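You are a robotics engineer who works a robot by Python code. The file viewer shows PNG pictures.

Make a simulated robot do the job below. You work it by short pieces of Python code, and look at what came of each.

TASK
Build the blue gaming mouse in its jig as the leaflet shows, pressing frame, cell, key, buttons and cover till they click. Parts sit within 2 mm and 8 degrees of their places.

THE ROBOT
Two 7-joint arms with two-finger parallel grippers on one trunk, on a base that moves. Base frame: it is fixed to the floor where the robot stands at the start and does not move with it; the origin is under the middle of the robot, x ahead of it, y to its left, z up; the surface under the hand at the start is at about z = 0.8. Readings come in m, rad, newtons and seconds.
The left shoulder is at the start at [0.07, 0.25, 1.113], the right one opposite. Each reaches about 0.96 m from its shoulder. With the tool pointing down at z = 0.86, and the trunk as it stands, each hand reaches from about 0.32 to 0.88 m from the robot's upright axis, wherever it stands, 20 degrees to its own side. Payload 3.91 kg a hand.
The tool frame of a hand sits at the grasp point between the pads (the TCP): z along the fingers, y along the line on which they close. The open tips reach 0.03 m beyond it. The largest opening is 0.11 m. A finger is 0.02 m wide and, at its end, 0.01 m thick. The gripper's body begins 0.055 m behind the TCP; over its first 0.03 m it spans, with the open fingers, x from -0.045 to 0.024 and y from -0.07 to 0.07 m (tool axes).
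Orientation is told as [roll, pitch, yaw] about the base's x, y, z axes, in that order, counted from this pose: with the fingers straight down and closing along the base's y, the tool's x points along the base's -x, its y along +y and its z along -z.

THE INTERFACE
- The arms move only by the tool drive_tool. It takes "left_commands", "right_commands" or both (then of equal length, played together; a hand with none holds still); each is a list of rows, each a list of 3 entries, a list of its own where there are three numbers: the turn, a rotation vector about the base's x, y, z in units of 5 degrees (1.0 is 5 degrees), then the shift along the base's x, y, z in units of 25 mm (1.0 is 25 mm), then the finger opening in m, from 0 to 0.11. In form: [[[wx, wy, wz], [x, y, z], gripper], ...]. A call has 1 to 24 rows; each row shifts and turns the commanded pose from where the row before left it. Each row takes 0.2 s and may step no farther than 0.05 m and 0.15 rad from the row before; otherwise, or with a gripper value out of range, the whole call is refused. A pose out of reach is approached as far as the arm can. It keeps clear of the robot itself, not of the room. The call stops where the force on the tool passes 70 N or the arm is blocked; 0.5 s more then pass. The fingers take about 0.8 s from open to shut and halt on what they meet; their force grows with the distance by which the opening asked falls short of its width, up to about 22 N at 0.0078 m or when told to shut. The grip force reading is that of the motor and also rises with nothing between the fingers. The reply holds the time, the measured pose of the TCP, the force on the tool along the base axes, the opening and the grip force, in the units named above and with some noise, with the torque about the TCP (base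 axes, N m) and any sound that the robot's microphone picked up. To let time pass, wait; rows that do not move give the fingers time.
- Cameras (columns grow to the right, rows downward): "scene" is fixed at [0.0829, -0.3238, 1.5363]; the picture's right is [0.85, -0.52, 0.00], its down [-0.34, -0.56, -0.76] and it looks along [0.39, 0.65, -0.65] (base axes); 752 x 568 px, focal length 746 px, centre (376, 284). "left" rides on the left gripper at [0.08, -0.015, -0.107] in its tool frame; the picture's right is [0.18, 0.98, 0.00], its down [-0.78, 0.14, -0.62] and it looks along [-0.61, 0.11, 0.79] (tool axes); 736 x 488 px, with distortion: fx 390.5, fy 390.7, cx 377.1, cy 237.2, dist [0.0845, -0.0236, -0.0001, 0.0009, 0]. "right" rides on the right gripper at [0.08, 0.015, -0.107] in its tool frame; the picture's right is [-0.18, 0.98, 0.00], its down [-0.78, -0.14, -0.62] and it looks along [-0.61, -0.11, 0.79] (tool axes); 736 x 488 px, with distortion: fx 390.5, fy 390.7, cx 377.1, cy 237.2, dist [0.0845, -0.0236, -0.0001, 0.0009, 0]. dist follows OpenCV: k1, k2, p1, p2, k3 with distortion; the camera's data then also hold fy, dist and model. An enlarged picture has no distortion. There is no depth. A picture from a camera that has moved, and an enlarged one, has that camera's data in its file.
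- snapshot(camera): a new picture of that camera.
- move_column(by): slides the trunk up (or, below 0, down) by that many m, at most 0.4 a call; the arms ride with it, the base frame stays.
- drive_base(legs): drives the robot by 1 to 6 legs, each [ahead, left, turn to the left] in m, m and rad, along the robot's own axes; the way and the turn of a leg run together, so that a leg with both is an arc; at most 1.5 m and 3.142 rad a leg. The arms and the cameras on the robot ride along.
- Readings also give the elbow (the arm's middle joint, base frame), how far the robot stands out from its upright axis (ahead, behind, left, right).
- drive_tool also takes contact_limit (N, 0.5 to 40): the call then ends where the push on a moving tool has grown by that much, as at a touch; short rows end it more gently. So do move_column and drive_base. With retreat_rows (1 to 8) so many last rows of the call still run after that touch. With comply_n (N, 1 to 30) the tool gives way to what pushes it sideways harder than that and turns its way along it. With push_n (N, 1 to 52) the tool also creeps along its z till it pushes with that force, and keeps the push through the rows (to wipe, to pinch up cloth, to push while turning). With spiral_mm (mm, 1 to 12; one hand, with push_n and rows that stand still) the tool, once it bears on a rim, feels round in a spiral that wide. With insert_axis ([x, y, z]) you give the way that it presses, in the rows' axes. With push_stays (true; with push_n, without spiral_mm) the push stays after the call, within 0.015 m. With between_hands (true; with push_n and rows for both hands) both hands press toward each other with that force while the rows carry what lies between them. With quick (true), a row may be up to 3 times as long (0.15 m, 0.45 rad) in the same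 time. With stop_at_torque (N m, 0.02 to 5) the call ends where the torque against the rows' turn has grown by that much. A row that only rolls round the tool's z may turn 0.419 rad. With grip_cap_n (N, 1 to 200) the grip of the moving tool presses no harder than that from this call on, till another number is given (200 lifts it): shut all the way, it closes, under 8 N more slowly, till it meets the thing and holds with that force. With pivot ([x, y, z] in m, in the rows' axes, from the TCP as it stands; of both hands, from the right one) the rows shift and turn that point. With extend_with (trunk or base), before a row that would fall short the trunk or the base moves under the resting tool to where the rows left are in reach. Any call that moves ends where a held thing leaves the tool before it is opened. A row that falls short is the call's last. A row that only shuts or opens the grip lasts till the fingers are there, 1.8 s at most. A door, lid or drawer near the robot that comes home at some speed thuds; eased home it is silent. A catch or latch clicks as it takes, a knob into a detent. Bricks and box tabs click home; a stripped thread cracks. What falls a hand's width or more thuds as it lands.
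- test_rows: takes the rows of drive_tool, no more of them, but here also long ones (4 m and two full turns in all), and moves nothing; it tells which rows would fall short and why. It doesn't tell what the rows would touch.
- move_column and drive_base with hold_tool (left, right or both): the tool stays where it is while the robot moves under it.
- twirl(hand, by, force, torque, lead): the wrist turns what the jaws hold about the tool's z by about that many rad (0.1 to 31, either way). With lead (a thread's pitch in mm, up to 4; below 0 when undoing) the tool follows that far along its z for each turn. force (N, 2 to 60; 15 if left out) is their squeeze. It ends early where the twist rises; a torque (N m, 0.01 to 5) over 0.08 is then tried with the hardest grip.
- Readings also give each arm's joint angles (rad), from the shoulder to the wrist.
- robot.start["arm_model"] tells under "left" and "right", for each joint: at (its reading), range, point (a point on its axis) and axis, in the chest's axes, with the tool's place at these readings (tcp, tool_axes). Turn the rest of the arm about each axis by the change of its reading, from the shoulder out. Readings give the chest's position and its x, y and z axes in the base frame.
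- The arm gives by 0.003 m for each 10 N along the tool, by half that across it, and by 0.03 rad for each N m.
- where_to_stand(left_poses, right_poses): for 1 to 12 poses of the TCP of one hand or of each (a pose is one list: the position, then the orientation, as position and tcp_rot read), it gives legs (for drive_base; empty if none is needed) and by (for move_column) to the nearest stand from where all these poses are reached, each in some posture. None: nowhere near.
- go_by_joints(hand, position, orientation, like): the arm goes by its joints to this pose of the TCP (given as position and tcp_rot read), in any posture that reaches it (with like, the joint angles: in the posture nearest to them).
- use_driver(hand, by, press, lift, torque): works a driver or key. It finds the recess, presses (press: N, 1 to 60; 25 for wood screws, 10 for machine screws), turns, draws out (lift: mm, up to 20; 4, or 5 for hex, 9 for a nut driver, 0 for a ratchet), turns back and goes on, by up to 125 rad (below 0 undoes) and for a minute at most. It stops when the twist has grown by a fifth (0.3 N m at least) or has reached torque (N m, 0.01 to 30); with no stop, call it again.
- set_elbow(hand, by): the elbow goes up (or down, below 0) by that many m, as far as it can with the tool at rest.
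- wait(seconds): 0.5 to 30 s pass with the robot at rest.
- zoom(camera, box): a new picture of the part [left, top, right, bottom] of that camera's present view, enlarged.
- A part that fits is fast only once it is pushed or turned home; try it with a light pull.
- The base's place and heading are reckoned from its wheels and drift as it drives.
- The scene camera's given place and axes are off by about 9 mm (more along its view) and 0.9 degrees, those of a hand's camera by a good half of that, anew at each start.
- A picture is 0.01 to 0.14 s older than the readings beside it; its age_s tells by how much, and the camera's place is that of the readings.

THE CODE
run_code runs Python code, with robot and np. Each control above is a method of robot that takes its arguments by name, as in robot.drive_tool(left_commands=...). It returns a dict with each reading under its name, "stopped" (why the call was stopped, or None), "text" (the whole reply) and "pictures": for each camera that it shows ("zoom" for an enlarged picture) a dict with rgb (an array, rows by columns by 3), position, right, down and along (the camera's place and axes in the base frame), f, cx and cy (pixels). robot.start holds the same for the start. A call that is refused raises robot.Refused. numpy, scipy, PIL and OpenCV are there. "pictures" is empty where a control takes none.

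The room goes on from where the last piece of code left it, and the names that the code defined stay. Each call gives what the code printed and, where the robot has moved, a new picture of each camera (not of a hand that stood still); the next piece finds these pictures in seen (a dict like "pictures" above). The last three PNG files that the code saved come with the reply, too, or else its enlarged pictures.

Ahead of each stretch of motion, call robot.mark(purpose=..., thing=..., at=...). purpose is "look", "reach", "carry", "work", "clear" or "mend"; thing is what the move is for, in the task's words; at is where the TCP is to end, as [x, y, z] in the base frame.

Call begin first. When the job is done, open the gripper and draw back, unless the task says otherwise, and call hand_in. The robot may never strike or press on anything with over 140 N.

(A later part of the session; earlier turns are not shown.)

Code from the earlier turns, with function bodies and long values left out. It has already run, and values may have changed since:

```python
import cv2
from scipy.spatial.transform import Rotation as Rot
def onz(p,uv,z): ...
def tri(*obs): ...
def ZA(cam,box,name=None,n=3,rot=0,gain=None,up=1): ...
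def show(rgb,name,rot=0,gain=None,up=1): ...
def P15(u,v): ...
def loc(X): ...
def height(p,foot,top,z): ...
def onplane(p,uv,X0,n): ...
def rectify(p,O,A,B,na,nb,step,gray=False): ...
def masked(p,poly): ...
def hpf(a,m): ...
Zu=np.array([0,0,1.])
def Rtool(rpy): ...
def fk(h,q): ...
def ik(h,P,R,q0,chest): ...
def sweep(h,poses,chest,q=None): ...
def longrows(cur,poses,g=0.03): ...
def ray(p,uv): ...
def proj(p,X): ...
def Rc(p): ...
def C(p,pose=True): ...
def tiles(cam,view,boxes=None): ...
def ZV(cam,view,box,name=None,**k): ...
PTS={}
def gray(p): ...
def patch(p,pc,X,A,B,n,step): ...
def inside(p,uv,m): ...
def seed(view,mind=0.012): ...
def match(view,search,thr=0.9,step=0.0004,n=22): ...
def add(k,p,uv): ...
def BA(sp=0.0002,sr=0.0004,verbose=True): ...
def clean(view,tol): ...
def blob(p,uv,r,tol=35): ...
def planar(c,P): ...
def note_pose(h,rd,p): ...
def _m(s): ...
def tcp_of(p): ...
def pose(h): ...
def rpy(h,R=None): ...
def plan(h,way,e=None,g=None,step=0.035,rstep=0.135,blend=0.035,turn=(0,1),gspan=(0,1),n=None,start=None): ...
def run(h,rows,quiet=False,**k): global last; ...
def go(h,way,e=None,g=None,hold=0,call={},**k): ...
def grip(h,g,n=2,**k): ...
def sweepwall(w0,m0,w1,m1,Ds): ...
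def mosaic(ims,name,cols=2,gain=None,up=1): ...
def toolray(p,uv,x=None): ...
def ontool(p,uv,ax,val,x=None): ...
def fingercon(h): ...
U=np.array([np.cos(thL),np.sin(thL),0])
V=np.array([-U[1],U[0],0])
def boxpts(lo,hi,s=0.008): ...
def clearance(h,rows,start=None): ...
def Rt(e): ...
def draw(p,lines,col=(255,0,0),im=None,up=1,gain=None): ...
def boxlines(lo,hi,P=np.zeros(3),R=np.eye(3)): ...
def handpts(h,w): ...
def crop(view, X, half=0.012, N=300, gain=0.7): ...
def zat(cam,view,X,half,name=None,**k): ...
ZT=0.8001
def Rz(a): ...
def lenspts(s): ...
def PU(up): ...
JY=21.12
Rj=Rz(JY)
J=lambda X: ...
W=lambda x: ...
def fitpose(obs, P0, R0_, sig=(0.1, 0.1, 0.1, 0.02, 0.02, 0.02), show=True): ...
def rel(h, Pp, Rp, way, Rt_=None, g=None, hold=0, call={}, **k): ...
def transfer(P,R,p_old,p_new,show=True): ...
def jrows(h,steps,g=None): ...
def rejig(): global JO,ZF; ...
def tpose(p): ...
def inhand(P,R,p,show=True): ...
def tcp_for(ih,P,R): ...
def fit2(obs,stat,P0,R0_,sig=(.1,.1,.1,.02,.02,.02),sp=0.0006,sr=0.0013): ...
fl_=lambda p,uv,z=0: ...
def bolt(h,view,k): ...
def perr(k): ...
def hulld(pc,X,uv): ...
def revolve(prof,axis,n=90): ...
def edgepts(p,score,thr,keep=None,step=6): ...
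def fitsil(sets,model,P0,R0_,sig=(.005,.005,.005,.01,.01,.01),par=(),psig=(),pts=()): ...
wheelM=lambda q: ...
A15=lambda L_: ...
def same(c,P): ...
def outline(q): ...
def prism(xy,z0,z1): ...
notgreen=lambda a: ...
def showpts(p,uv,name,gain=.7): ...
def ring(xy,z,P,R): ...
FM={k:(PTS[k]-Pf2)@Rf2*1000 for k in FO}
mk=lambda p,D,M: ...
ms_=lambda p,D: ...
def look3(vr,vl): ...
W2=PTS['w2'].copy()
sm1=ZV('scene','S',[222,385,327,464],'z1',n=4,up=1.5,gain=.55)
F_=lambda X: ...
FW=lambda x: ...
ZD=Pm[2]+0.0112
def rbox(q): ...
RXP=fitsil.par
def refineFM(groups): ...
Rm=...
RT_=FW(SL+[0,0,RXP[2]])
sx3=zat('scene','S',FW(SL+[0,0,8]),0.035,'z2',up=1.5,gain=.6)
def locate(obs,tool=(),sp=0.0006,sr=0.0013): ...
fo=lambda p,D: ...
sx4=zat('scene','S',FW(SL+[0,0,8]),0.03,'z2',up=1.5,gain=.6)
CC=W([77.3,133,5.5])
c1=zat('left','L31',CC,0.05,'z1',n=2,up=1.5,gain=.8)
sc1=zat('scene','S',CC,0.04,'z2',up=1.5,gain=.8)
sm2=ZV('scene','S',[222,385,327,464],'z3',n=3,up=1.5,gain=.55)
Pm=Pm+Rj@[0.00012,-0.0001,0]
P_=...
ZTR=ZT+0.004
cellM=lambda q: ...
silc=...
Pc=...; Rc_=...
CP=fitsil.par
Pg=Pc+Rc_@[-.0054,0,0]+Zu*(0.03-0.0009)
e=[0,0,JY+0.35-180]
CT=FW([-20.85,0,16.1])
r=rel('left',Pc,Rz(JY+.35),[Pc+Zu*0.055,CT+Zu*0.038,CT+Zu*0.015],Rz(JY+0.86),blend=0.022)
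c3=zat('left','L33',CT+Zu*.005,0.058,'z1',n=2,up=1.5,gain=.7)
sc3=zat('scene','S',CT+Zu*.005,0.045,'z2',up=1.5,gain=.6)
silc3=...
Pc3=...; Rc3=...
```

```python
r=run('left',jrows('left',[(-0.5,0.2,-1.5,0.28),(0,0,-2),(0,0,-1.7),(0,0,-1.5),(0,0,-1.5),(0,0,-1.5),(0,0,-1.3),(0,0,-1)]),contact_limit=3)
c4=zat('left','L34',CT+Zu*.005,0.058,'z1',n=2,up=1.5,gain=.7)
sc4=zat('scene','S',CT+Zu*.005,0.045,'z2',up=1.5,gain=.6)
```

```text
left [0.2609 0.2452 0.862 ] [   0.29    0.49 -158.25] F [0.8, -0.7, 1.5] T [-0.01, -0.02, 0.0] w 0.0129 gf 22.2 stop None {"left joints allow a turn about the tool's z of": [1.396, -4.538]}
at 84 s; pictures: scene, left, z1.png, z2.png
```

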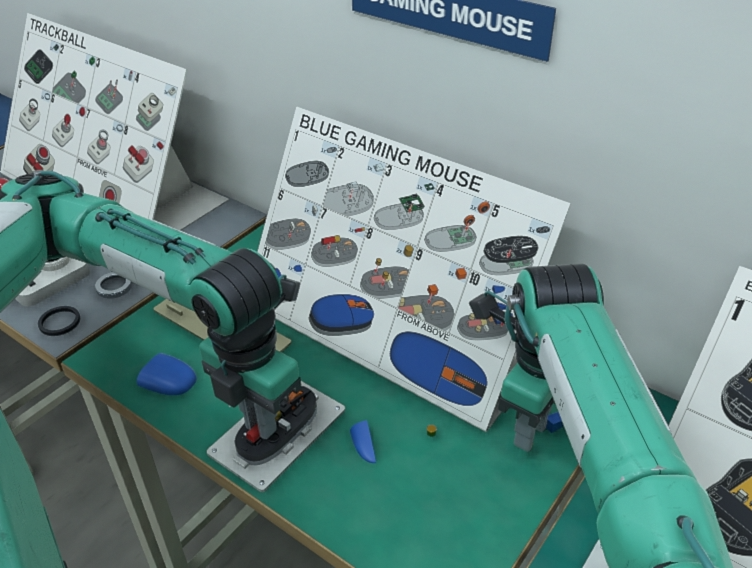

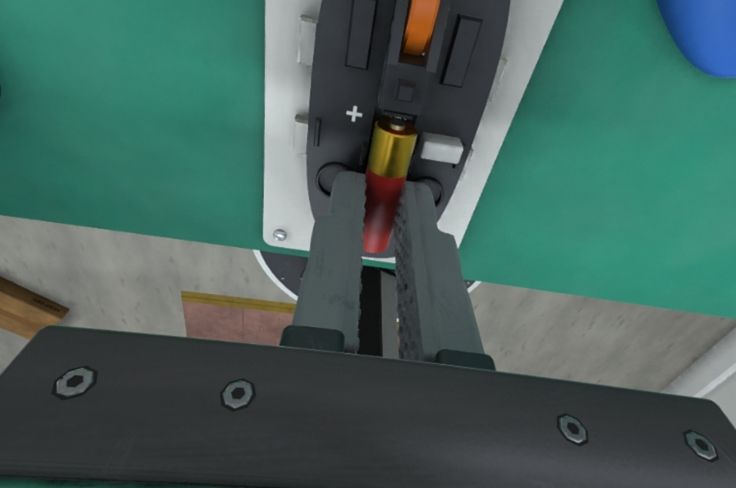

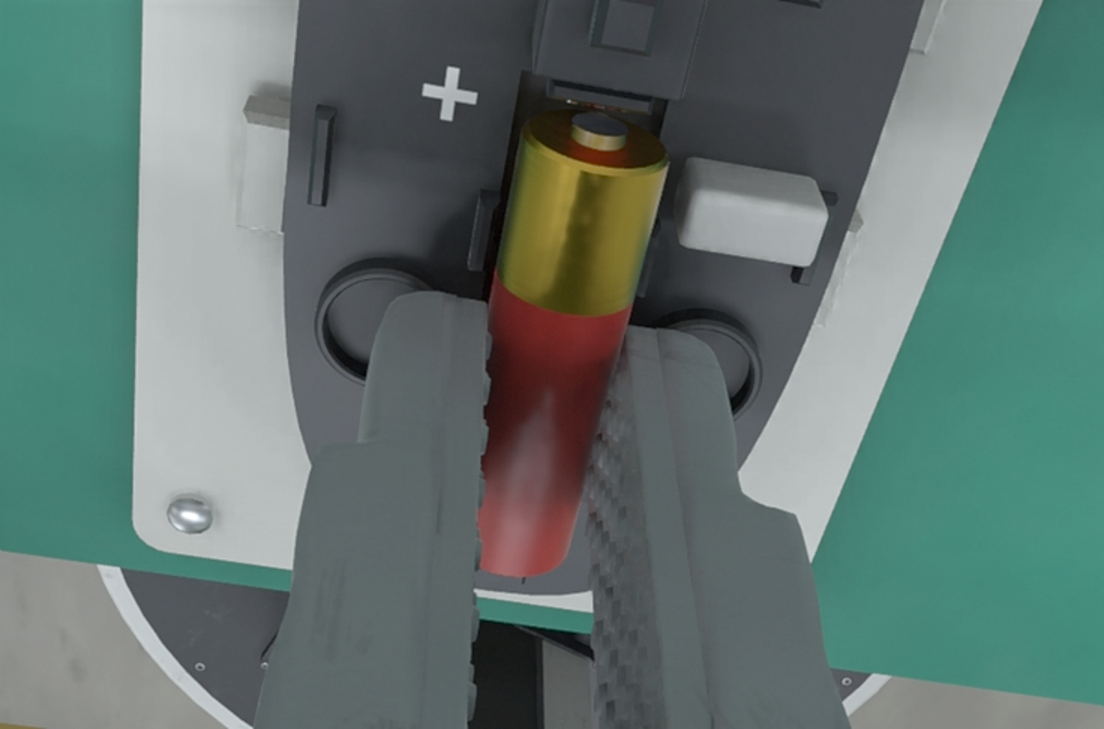

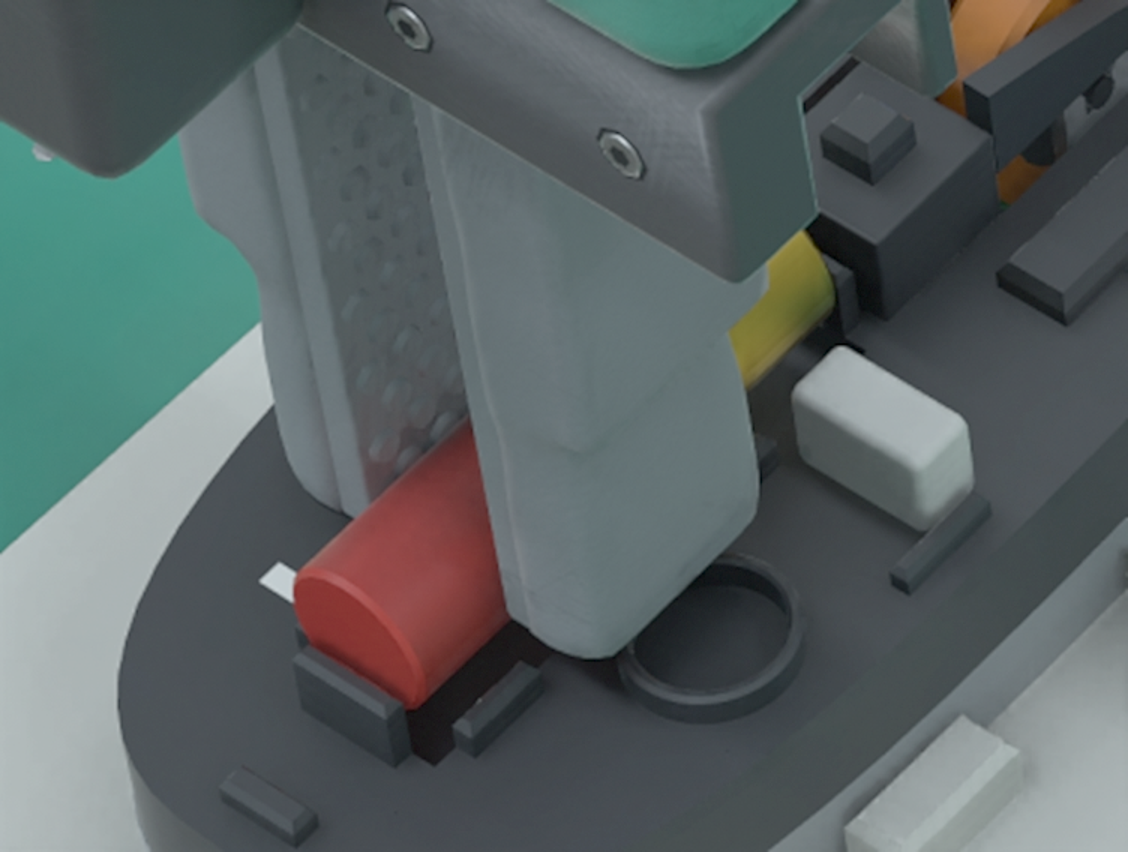

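```python
def shift_of(p_old,p_new,X,half=0.005):
    # planar shift of the print round X between two pictures of one camera
    n=int(half/0.0001);A,B=Rj[:,0],Rj[:,1]
    t=patch(p_old,C(p_old),np.array(X),A,B,n,0.0001);s=patch(p_new,C(p_new),np.array(X),A,B,n+15,0.0001)
    cc=cv2.matchTemplate(s,t,cv2.TM_CCOEFF_NORMED);c2_=cv2.resize(cc,None,fx=5,fy=5,interpolation=cv2.INTER_CUBIC);j,i=np.unravel_index(c2_.argmax(),c2_.shape)
    return ((np.array([i,j])+.5)/5-.5-15)*0.1,cc.max()
Pm0,Rm0=Pm-Rj@[0.00012,-0.0001,0],Rm.copy()
FEAT=[(-57.5,0,12.5),(-40,14,11.2),(-7,-26,12),(-25,-22,12.5),(16,-17,12),(35,-17,12),(1,14,11.2),(-25,22,12.5),(-7,26,12.5),(-40,-9,13),(15.5,0,23),(49,0,18),(61,-6,12)]
def track(p,ref=None,feats=None,thr=0.9):
    global Pm,Rm
    ref,P0,R0_=ref or (sm1,Pm0,Rm0);A=[];b=[]
    for x in feats or FEAT:
        X=P0+R0_@np.array(x)/1000
        if not inside(p,proj(C(p),X)[0],25): continue
        s,c_=shift_of(ref,p,X,0.004)
        if c_>thr: A+=[[1,0,-x[1]],[0,1,x[0]]];b+=list(s)
    A=np.array(A+[[0,0,5.]]);b=np.array(b+[0]);x=np.linalg.lstsq(A,b,rcond=None)[0]
    Pm=P0+Rj@[x[0]/1000,x[1]/1000,0];Rm=Rz(np.degrees(x[2]))@R0_
    print('mouse',np.round(J(Pm),2),round(Rot.from_matrix(Rj.T@Rm).as_euler('xyz',degrees=True)[2],2),'n',len(b)//2,'res',round(abs(A@x-b).max(),2))
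track(sm2);track(sc3);track(sc4)
locate(fo(c4,dict(plus=(449,94),trFL=(522,70),trFR=(669,99)))+[(c4,P15(190,514),'boltRL')],tool=[(sc4,P15(508,615),(-9.7,7.1,30))])
P4,R4=transfer(Pc3,Rc3,c3,c4)
P4,R4=fitsil([(sc4,A15([(294,592),(303,570),(360,515),(460,425),(420,707),(500,630),(820,253),(834,297),(760,378)])),(c4,A15([(521,130),(669,160),(632,305),(497,270),(520,576)]))],cellM,P4,R4,sig=(.005,.01,.01,.002,.002,.002),par=CP,psig=[.01,.01,.01],pts=[(c4,P15(599,125),(25.25,0,0))]);print(F_(P4));inhand(P4,R4,c4);
```

```text
mouse [-17.27  -0.48   6.4 ] 0.86 n 12 res 0.04
mouse [-17.36  -0.52   6.4 ] 0.92 n 2 res 0.0
mouse [-17.31  -0.34   6.4 ] 0.86 n 0 res 0.0
L34 [2.21 0.42 2.42 0.25 0.74 0.98] res [0.12 0.32 0.03 0.34 1.05]
carried J [-38.3   -0.55  26.34] rpy [-0.23 -0.69  0.52]
sil J [-37.98  -0.6   26.85] rpy [-0.32 -0.97  0.89] par [ 7.04 23.8  25.25] n 17 med/max [0.08 0.32]
[-20.65   0.04  20.47]
in hand [ 6.33  0.06 27.82] [   0.05   -0.34 -179.66]
at 84 s; pictures: none, as the robot has not moved
```

```python
robot.mark(purpose='work',thing='cell',at=list(pose('left')[0]-Zu*.004))
r=run('left',jrows('left',[(0.1,0,-1)]+[(0,0,-1)]*7),contact_limit=10)
c5=zat('left','L35',CT+Zu*.005,0.058,'z1',n=2,up=1.5,gain=.7)
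sc5=zat('scene','S',CT+Zu*.005,0.045,'z2',up=1.5,gain=.6)
```

```text
left [0.2611 0.2453 0.8576] [   0.33    0.52 -158.12] F [-1.9, 0.5, 11.6] T [0.04, 0.06, 0.03] w 0.0129 gf 22.0 stop None {"left joints allow a turn about the tool's z of": [1.396, -4.538], 'heard': 'snap'}
at 86 s; pictures: scene, left, z1.png, z2.png
```

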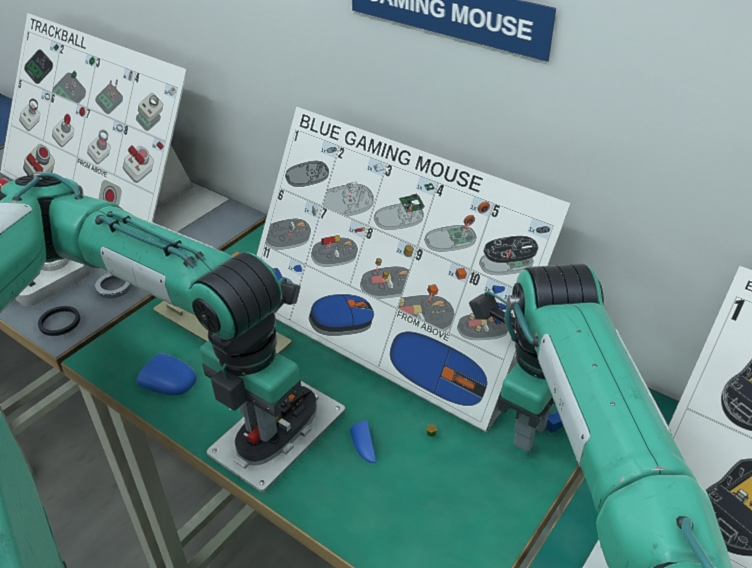

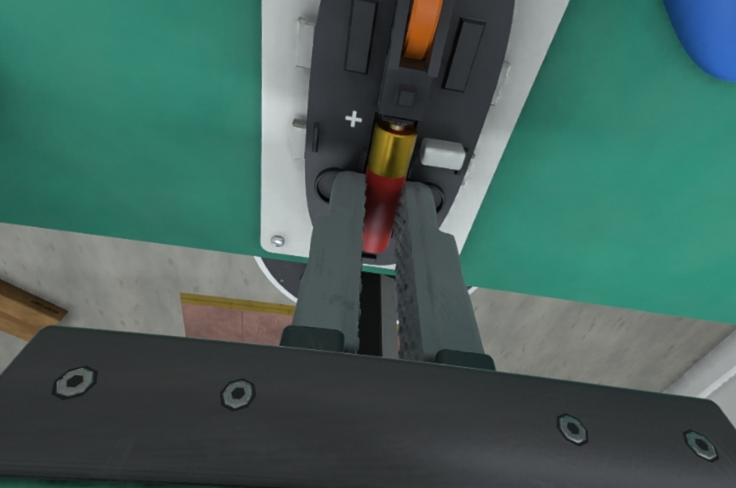

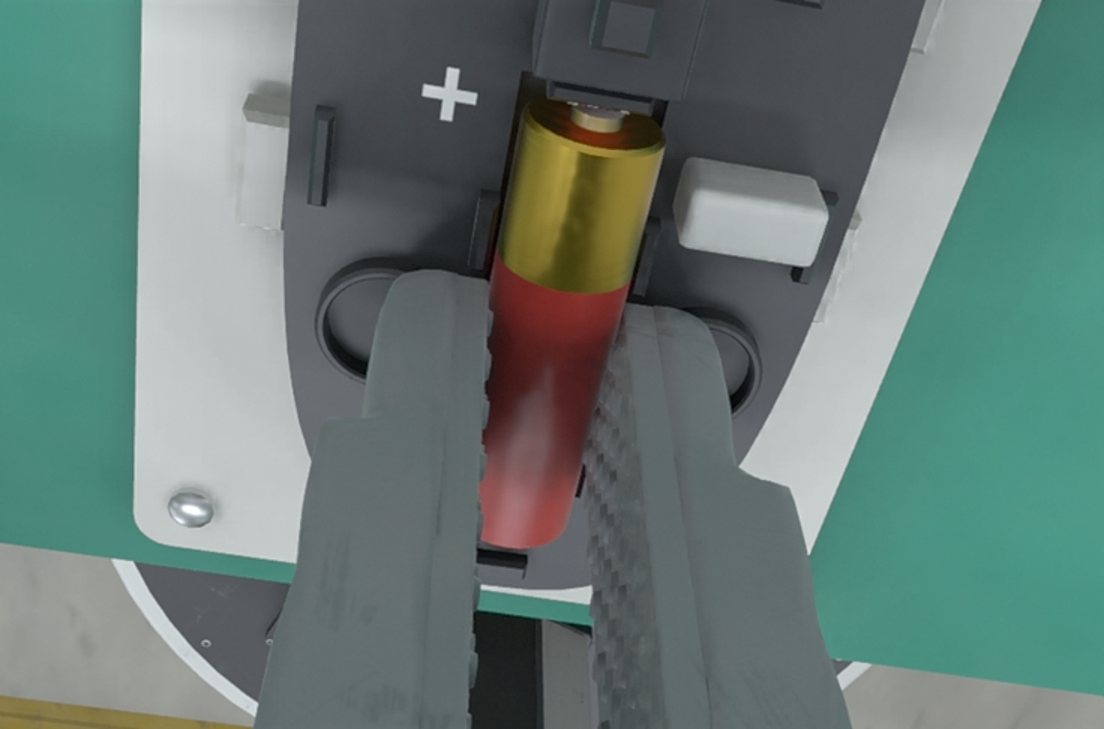

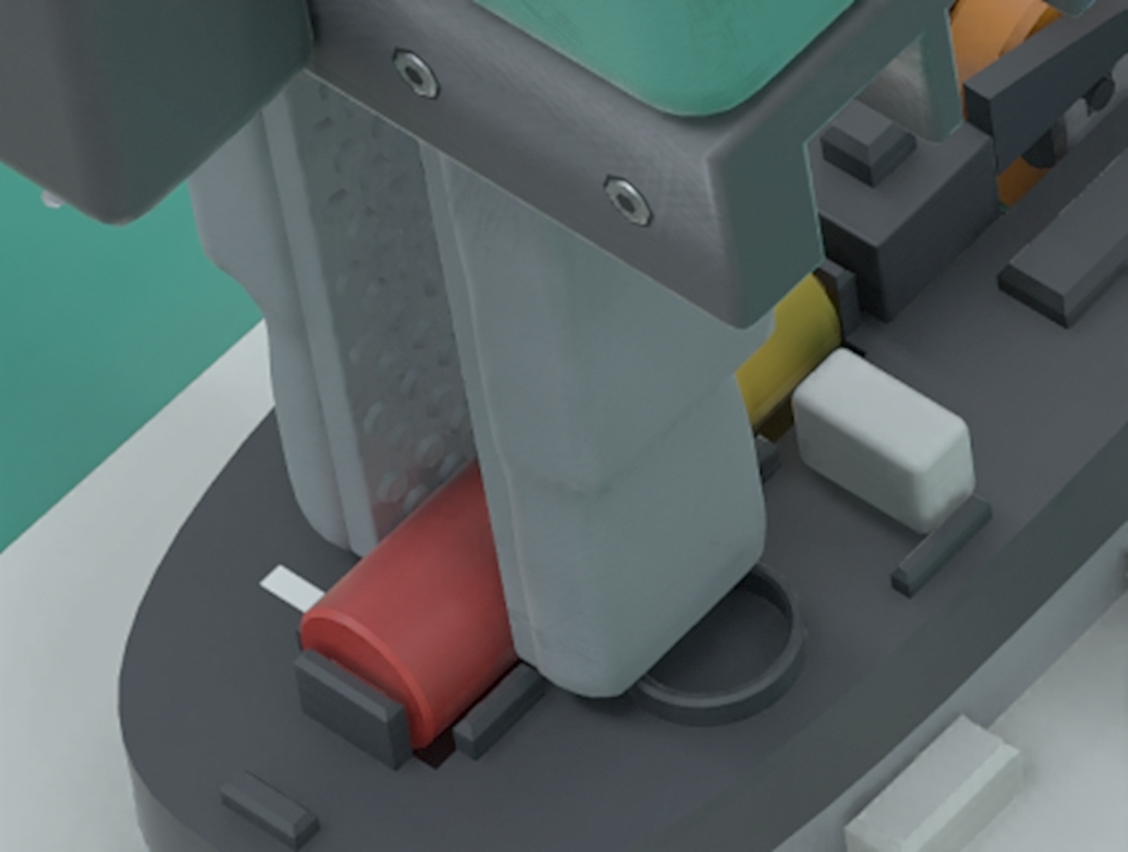

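```python
r=run('left',jrows('left',[(0,0,1.6),(0,0,1.5),(0,0,1.2),(0,0,0.9)]))
sc6=zat('scene','S',CT+Zu*.005,0.045,None)
mosaic([draw(p,[],gain=.6) for p in(sc5,sc6)],'z2')
```

```text
left [0.261  0.245  0.8578] [   0.19    0.43 -158.08] F [-0.7, 2.1, -0.3] T [0.09, 0.02, 0.03] w 0.013 gf 21.9 stop None {"left joints allow a turn about the tool's z of": [1.396, -4.538]}
at 87 s; pictures: scene, z2.png
```

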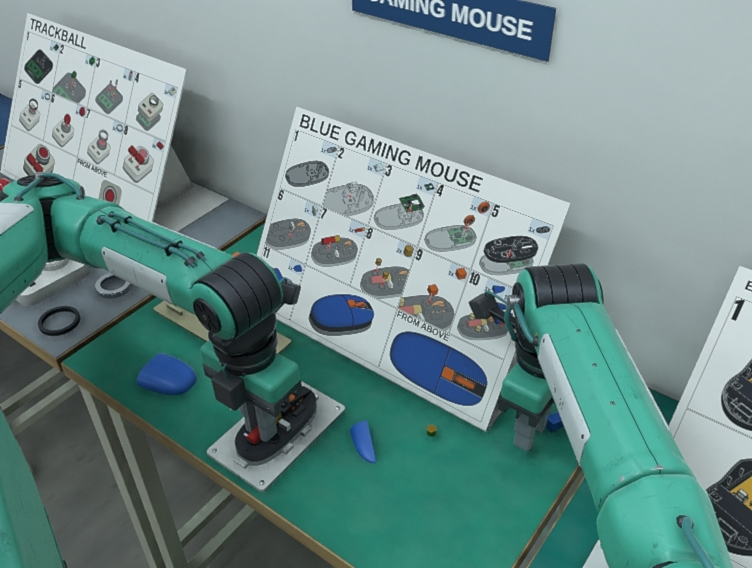

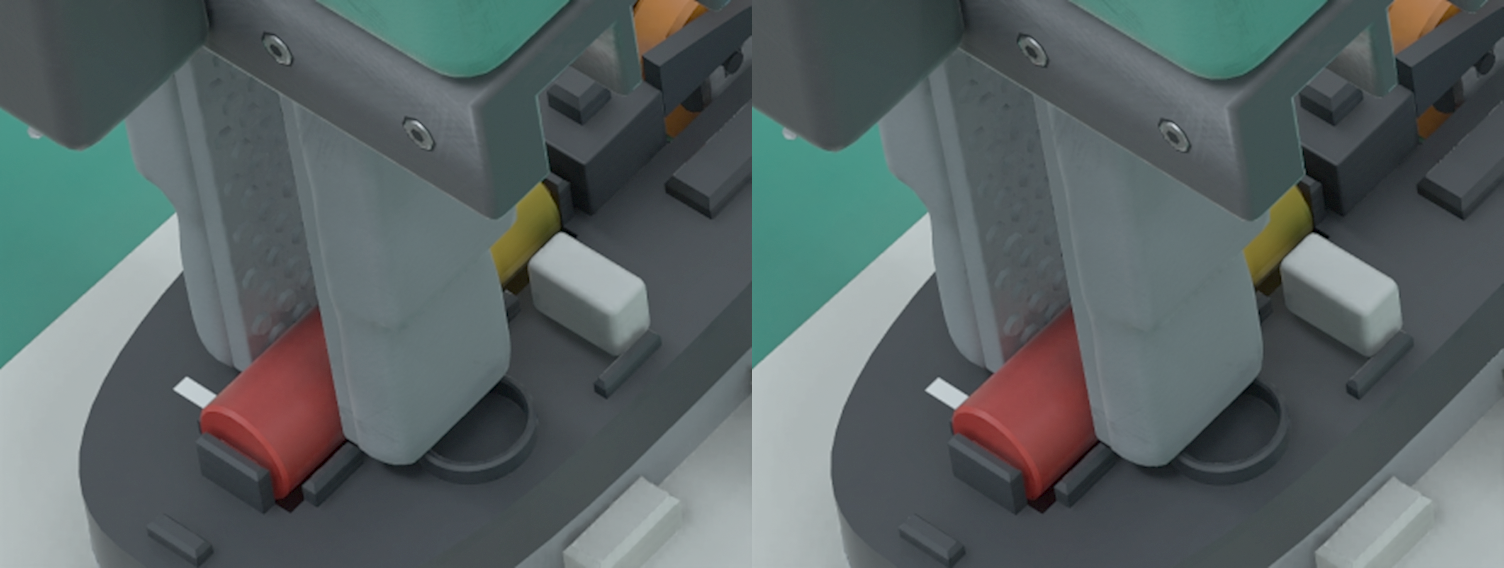

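```python
r=run('left',jrows('left',[(0,0.25,0.7),(0,0,0.6)]))
sc7=zat('scene','S',CT+Zu*.005,0.045,None)
mosaic([draw(p,[],gain=.6) for p in(sc6,sc7)],'z2')
def pxshift(a,b,uv,r=25):
    u,v=int(uv[0]),int(uv[1]);t=gray(a)[v-r:v+r,u-r:u+r];s=gray(b)[v-r-16:v+r+16,u-r-16:u+r+16];cc=cv2.resize(cv2.matchTemplate(s,t,cv2.TM_CCOEFF_NORMED),None,fx=5,fy=5,interpolation=cv2.INTER_CUBIC)
    j,i=np.unravel_index(cc.argmax(),cc.shape);return np.round((np.array([i,j])+.5)/5-.5-16,1)
print('cell',pxshift(sc6,sc7,(255,425),14),'frame',pxshift(sc6,sc7,(480,470)),pxshift(sc6,sc7,(690,195)))
```

```text
left [0.262  0.2452 0.8576] [   0.02    0.39 -158.24] F [0.2, 1.5, -0.4] T [0.06, 0.04, 0.01] w 0.013 gf 21.6 stop None {"left joints allow a turn about the tool's z of": [1.396, -4.538]}
cell [-1.6 -6.4] frame [-1.4 -5.2] [-1.4 -5.4]
at 88 s; pictures: scene, z2.png
```

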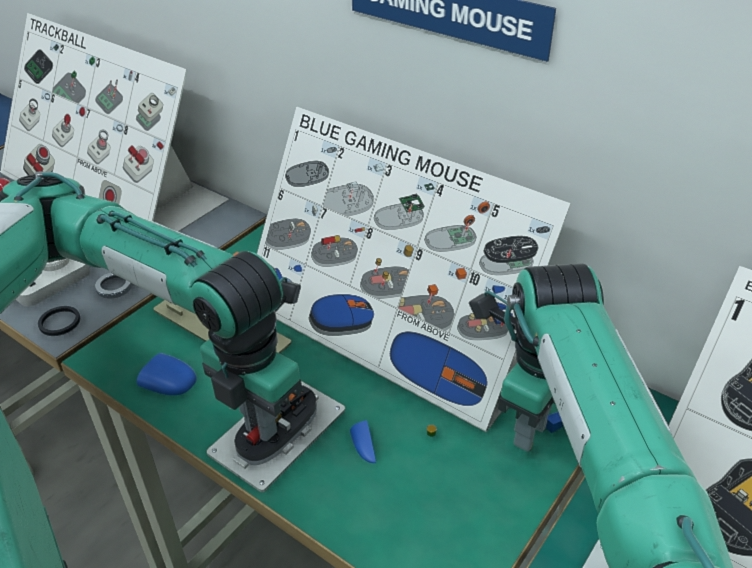

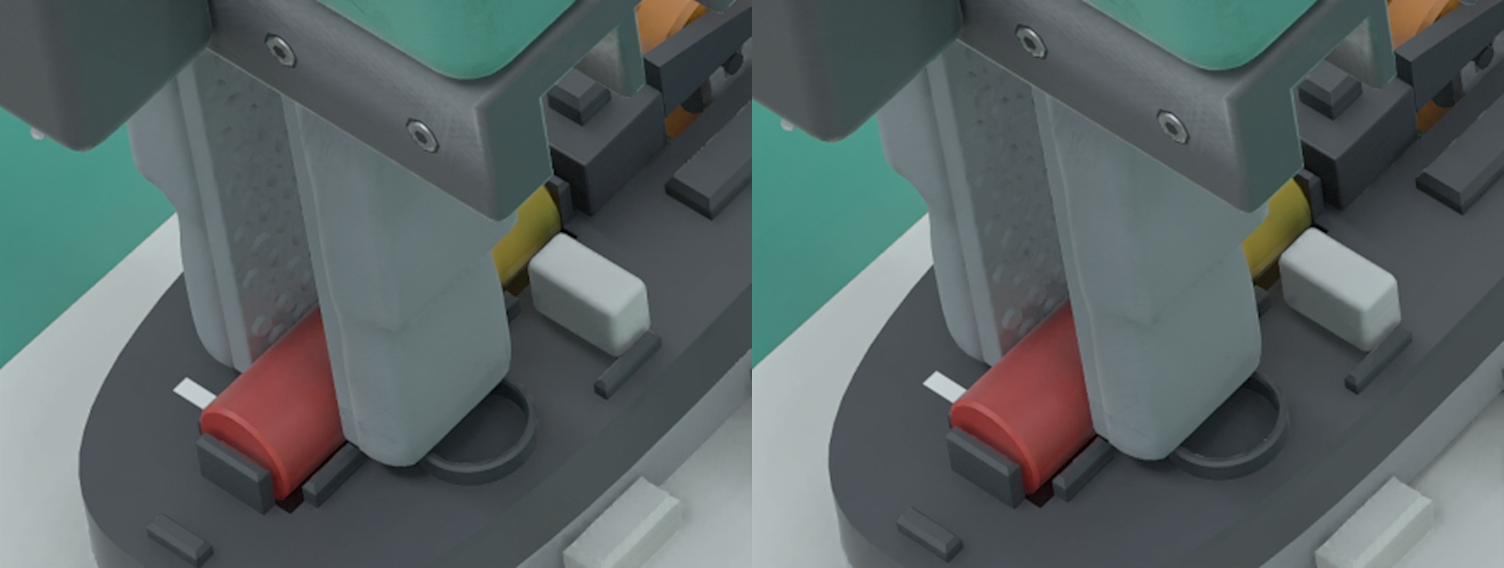

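```python
KP=PTS['key'].copy();T=KP+Zu*0.045
robot.mark(purpose='clear',thing='cell',at=list(T))
r=run('left',jrows('left',[(0,0.1,-1.0)])+jrows('left',[(0,0,0)],0.022))
P=pose('left')[0];e=[0,0,JY-180]
way=[P+Zu*0.045,W([55,290,90]),T+Zu*0.02-U*0.02+V*0.005,T]
rows=plan('left',way+[T-Zu*.02],e,0.026,gspan=(.2,.7));cle=clearance('left',rows);print(cle,J(KP));assert cle[0]>8
r=go('left',way,e,0.026,gspan=(.2,.7),blend=0.03)
k1=zat('left','L36',KP,0.03,'z1',n=2,up=1.5,gain=.8)
sk1=zat('scene','S',KP,0.03,'z2',up=1.5,gain=.8)
sm3=ZV('scene','S',[222,385,327,464],'z3',n=3,up=1.5,gain=.55);track(sm3)
```

```text
left [0.2619 0.2436 0.8584] [   0.23    0.16 -158.25] F [-0.4, -0.8, -0.3] T [0.02, -0.01, 0.0] w 0.0218 gf 0.0 stop None {"left joints allow a turn about the tool's z of": [1.396, -4.538]}
[31.7 17.7  4.2] [206.6893 293.7484   0.3056]
left [0.3882 0.6098 0.8511] [   0.01    0.35 -158.83] F [0.4, -0.2, -0.1] T [-0.03, -0.03, -0.01] w 0.025 gf 0.0 stop None {"left joints allow a turn about the tool's z of": [0.349, -5.585]}
mouse [-17.26  -0.58   6.4 ] 0.94 n 11 res 0.45
at 93 s; pictures: scene, left, z1.png, z2.png, z3.png
```

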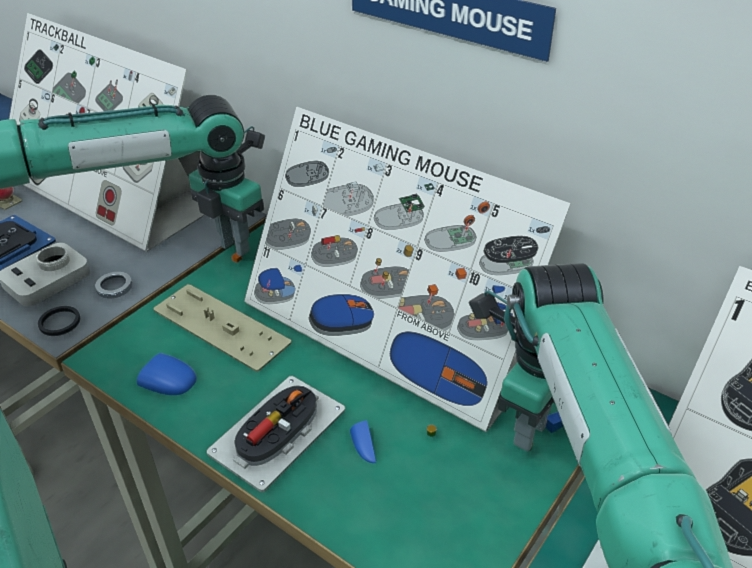

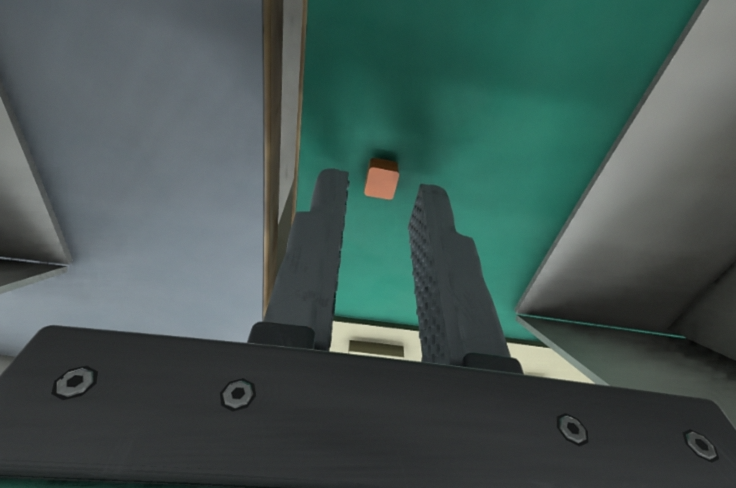

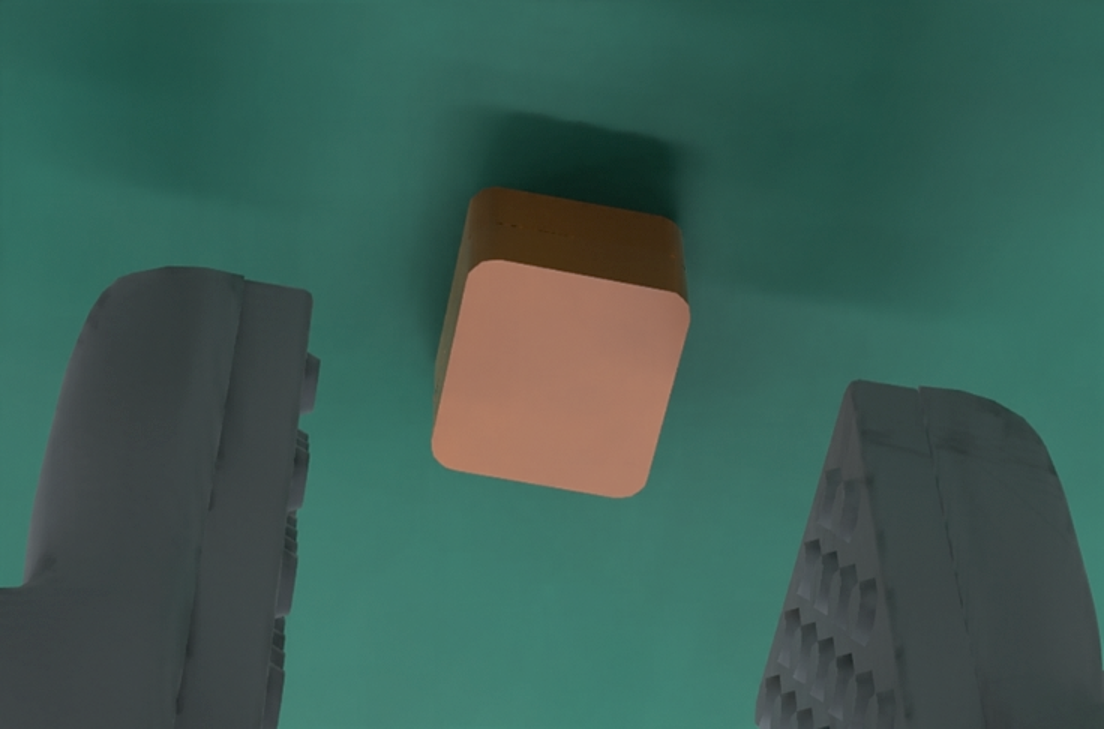

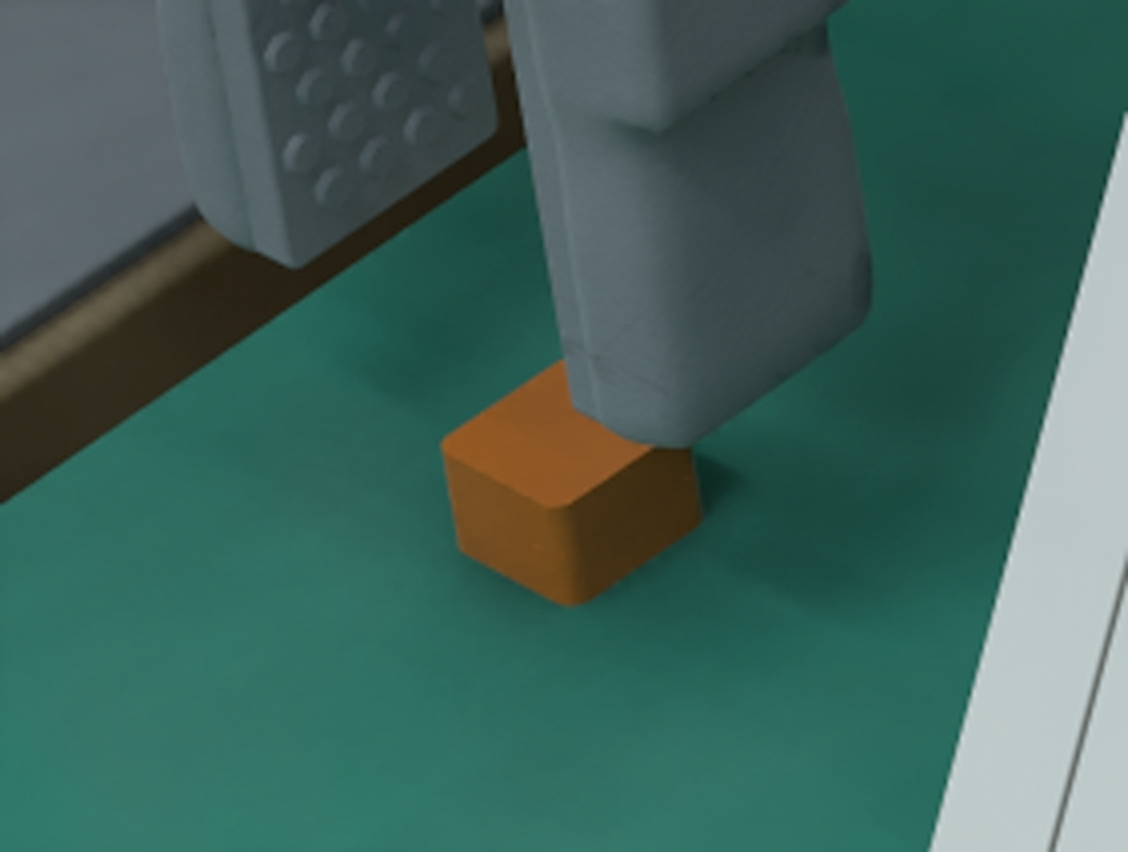

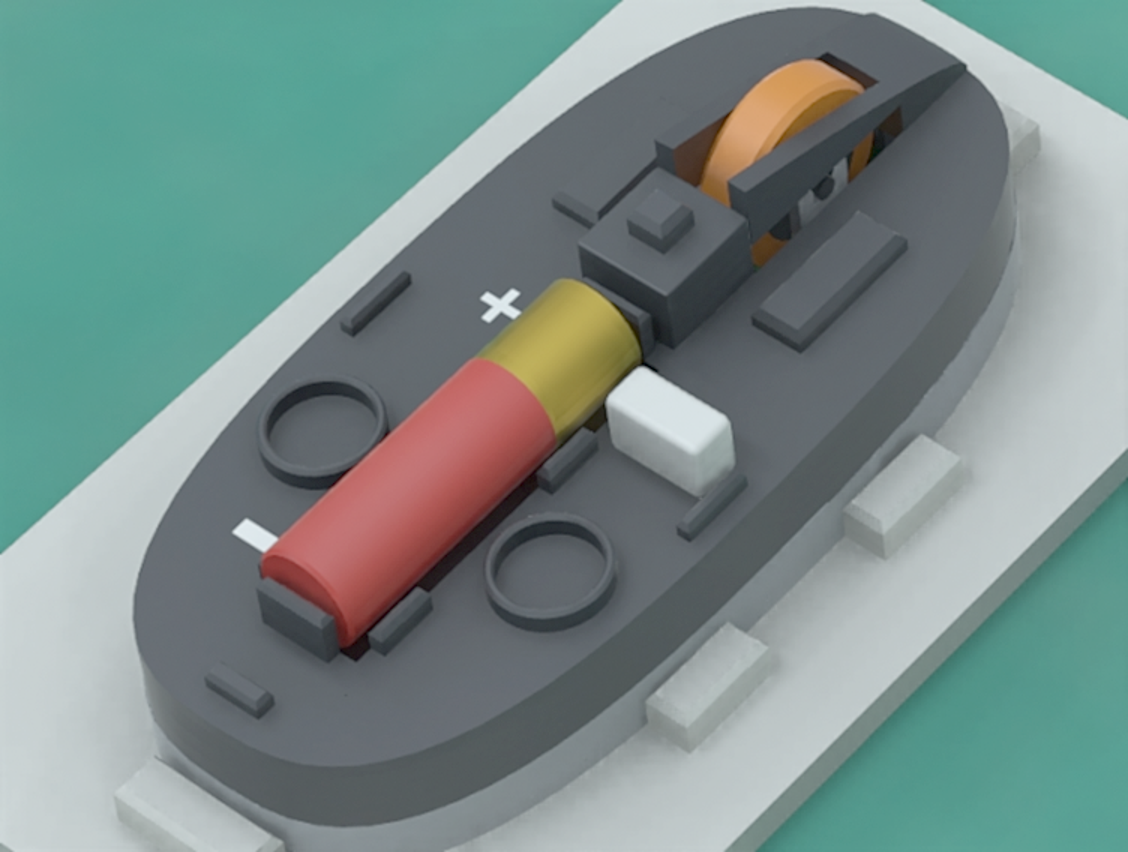

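```python
FEAT=[(-57.5,0,12.5),(-7,-26,12),(-25,-22,12.5),(16,-17,12),(35,-17,12),(1,16,11.2),(-25,22,12.5),(-7,26,12.5),(15.5,0,23),(49,0,18),(61,-6,12)]
track(sm3)
rw2=zat('right','R7',W2-Zu*.004,0.025,'z1',n=2,up=1.5,gain=.8)
rb2=zat('right','R7',PTS['b2bot']+[0.022,0.012,0.006],0.045,'z2',n=2,up=1.5,gain=.6)
rl2=zat('right','R7',PTS['lfBR'],0.02,'z3',n=1)
```

```text
mouse [-17.26  -0.58   6.4 ] 0.94 n 10 res 0.45
at 93 s; pictures: z1.png, z2.png, z3.png
```

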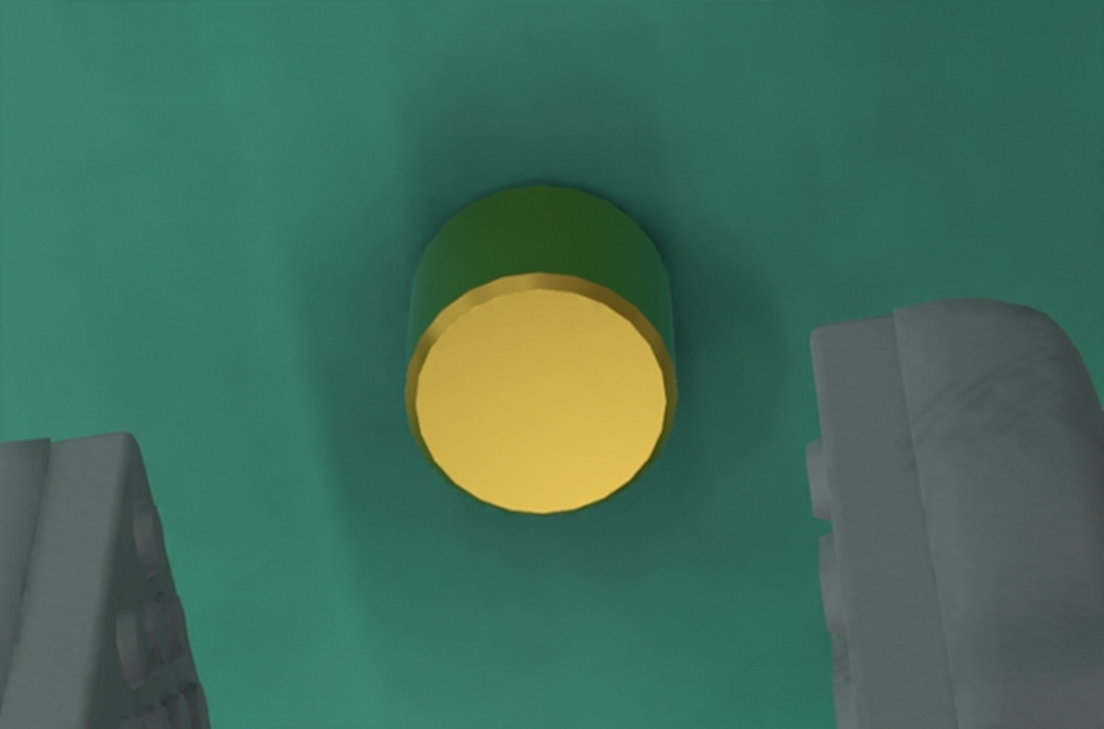

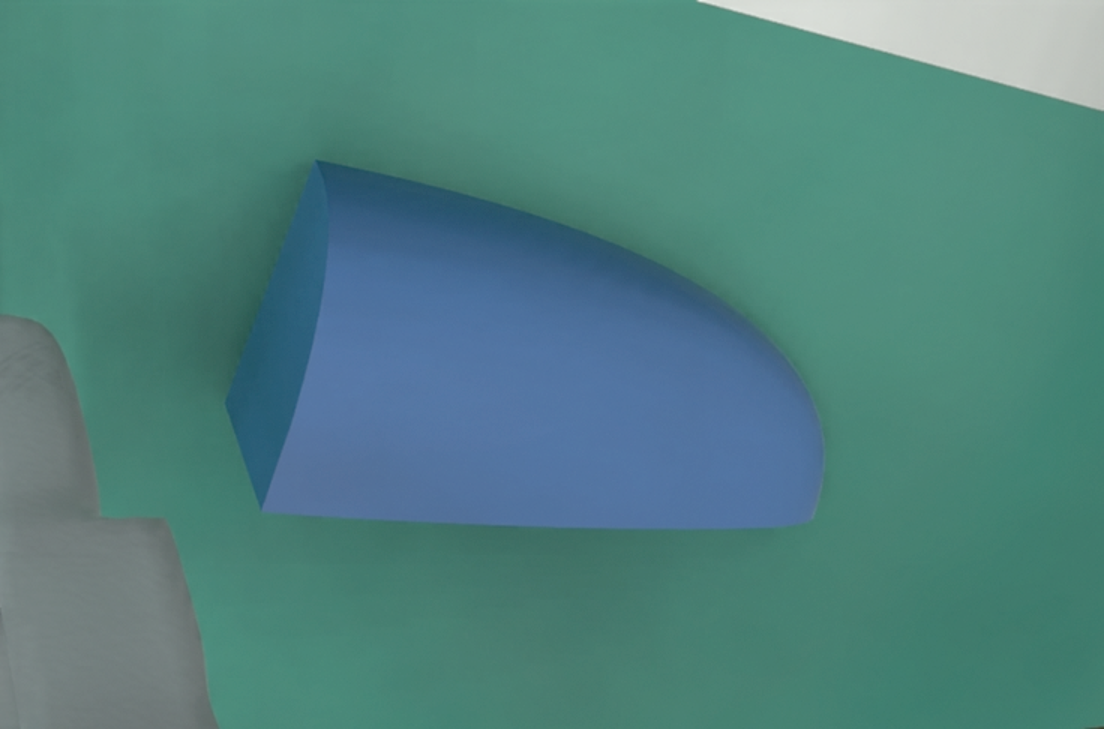

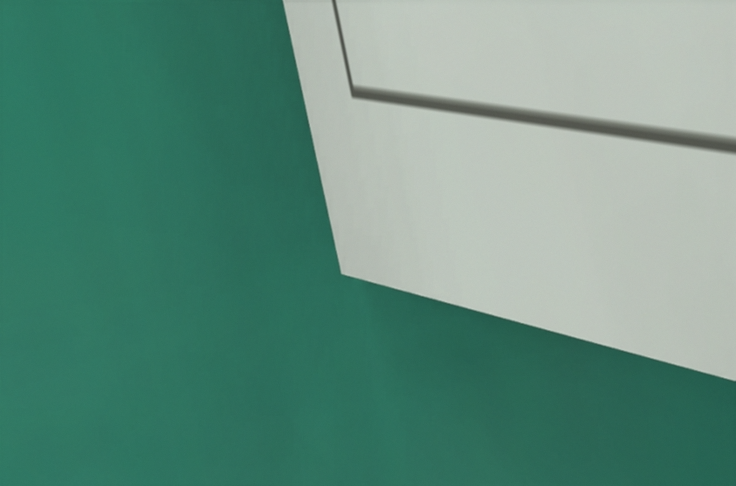

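```python
locate([(rw2,P15(541,402),'w2'),(rb2,P15(262,512),'b2top'),(rb2,P15(225,402),'b2bot'),(rl2,(353,92),'lfBR')])
wM=lambda q:revolve([(0,q[0]),(q[1]-.5,q[0]),(q[1],q[0]-.5)],2)
Pw2,_=fitsil([(rw2,A15([(540,184),(600,198),(650,240),(669,280),(678,395),(655,460),(600,503),(542,515),(475,499),(420,450),(405,392),(413,280),(460,211)]))],wM,np.r_[W2[:2],ZT],Rj,sig=(1e-4,1e-4,1e-4,.005,.005,3e-4),par=[5.6,10],psig=[1,1]);WQ=fitsil.par
assert np.linalg.norm((Pw2-W2)[:2])<0.0012
eW=[0,0,JY+0.9-90];Pg=Pw2+Rj@[0,0.0035,0.0347]
robot.mark(purpose='reach',thing='weight',at=list(Pg))
r=go('right',[Pg+Zu*.009,Pg],eW,0.018,start=tpose(rw2))
r=grip('right',0.0,grip_cap_n=12)
assert 0.009<r['right_gripper_width']<0.012
WTl=FW([-25.05,17.4,11.2])
robot.mark(purpose='carry',thing='weight',at=list(WTl+Pg-Pw2))
off=Pg-Pw2;way=[Pw2+Zu*0.03-U*0.012,W([40,-170,52]),WTl+Zu*0.035,WTl+Zu*0.008]
cle=clearance('right',plan('right',[w+off for w in way]));print(cle);assert cle[0]>8
r=rel('right',Pw2,Rj,way,None,blend=0.022)
rw3=zat('right','R8',WTl+Zu*.005,0.055,'z1',n=2,up=1.5,gain=.6)
sw3=zat('scene','S',WTl+Zu*.005,0.04,'z2',up=1.5,gain=.6)
```

```text
R7 [0.18 1.96 1.84 0.45 0.46 0.85] res [0.29 0.57 0.67 0.14]
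sil J [ 147.02 -266.15   -6.8 ] rpy [-0.  0. -0.] par [6.01 9.23] n 13 med/max [0.02 0.05]
right [0.5339 0.0702 0.835 ] [ -0.23  -0.15 -68.22] F [-0.2, -0.3, -0.3] T [0.0, -0.02, 0.04] w 0.0177 gf 0.0 stop None {"right joints allow a turn about the tool's z of": [3.84, -2.094]}
right [0.5344 0.069  0.833 ] [ -0.1   -0.02 -68.38] F [-0.6, 0.4, 0.5] T [0.02, 0.01, -0.02] w 0.0105 gf 11.3 stop None {'left_mean force': [0.03, -0.04, -0.17], 'right_mean force': [-0.08, -0.16, 0.01], "right joints allow a turn about the tool's z of": [3.84, -2.094]}
[ 17.1 132.   10.5]
right [0.2564 0.2646 0.8662] [ -0.01  -0.05 -68.25] F [-0.5, -0.1, 0.4] T [0.03, 0.03, -0.05] w 0.0106 gf 10.8 stop None {"right joints allow a turn about the tool's z of": [3.142, -2.793]}
at 98 s; pictures: scene, right, z1.png, z2.png
```

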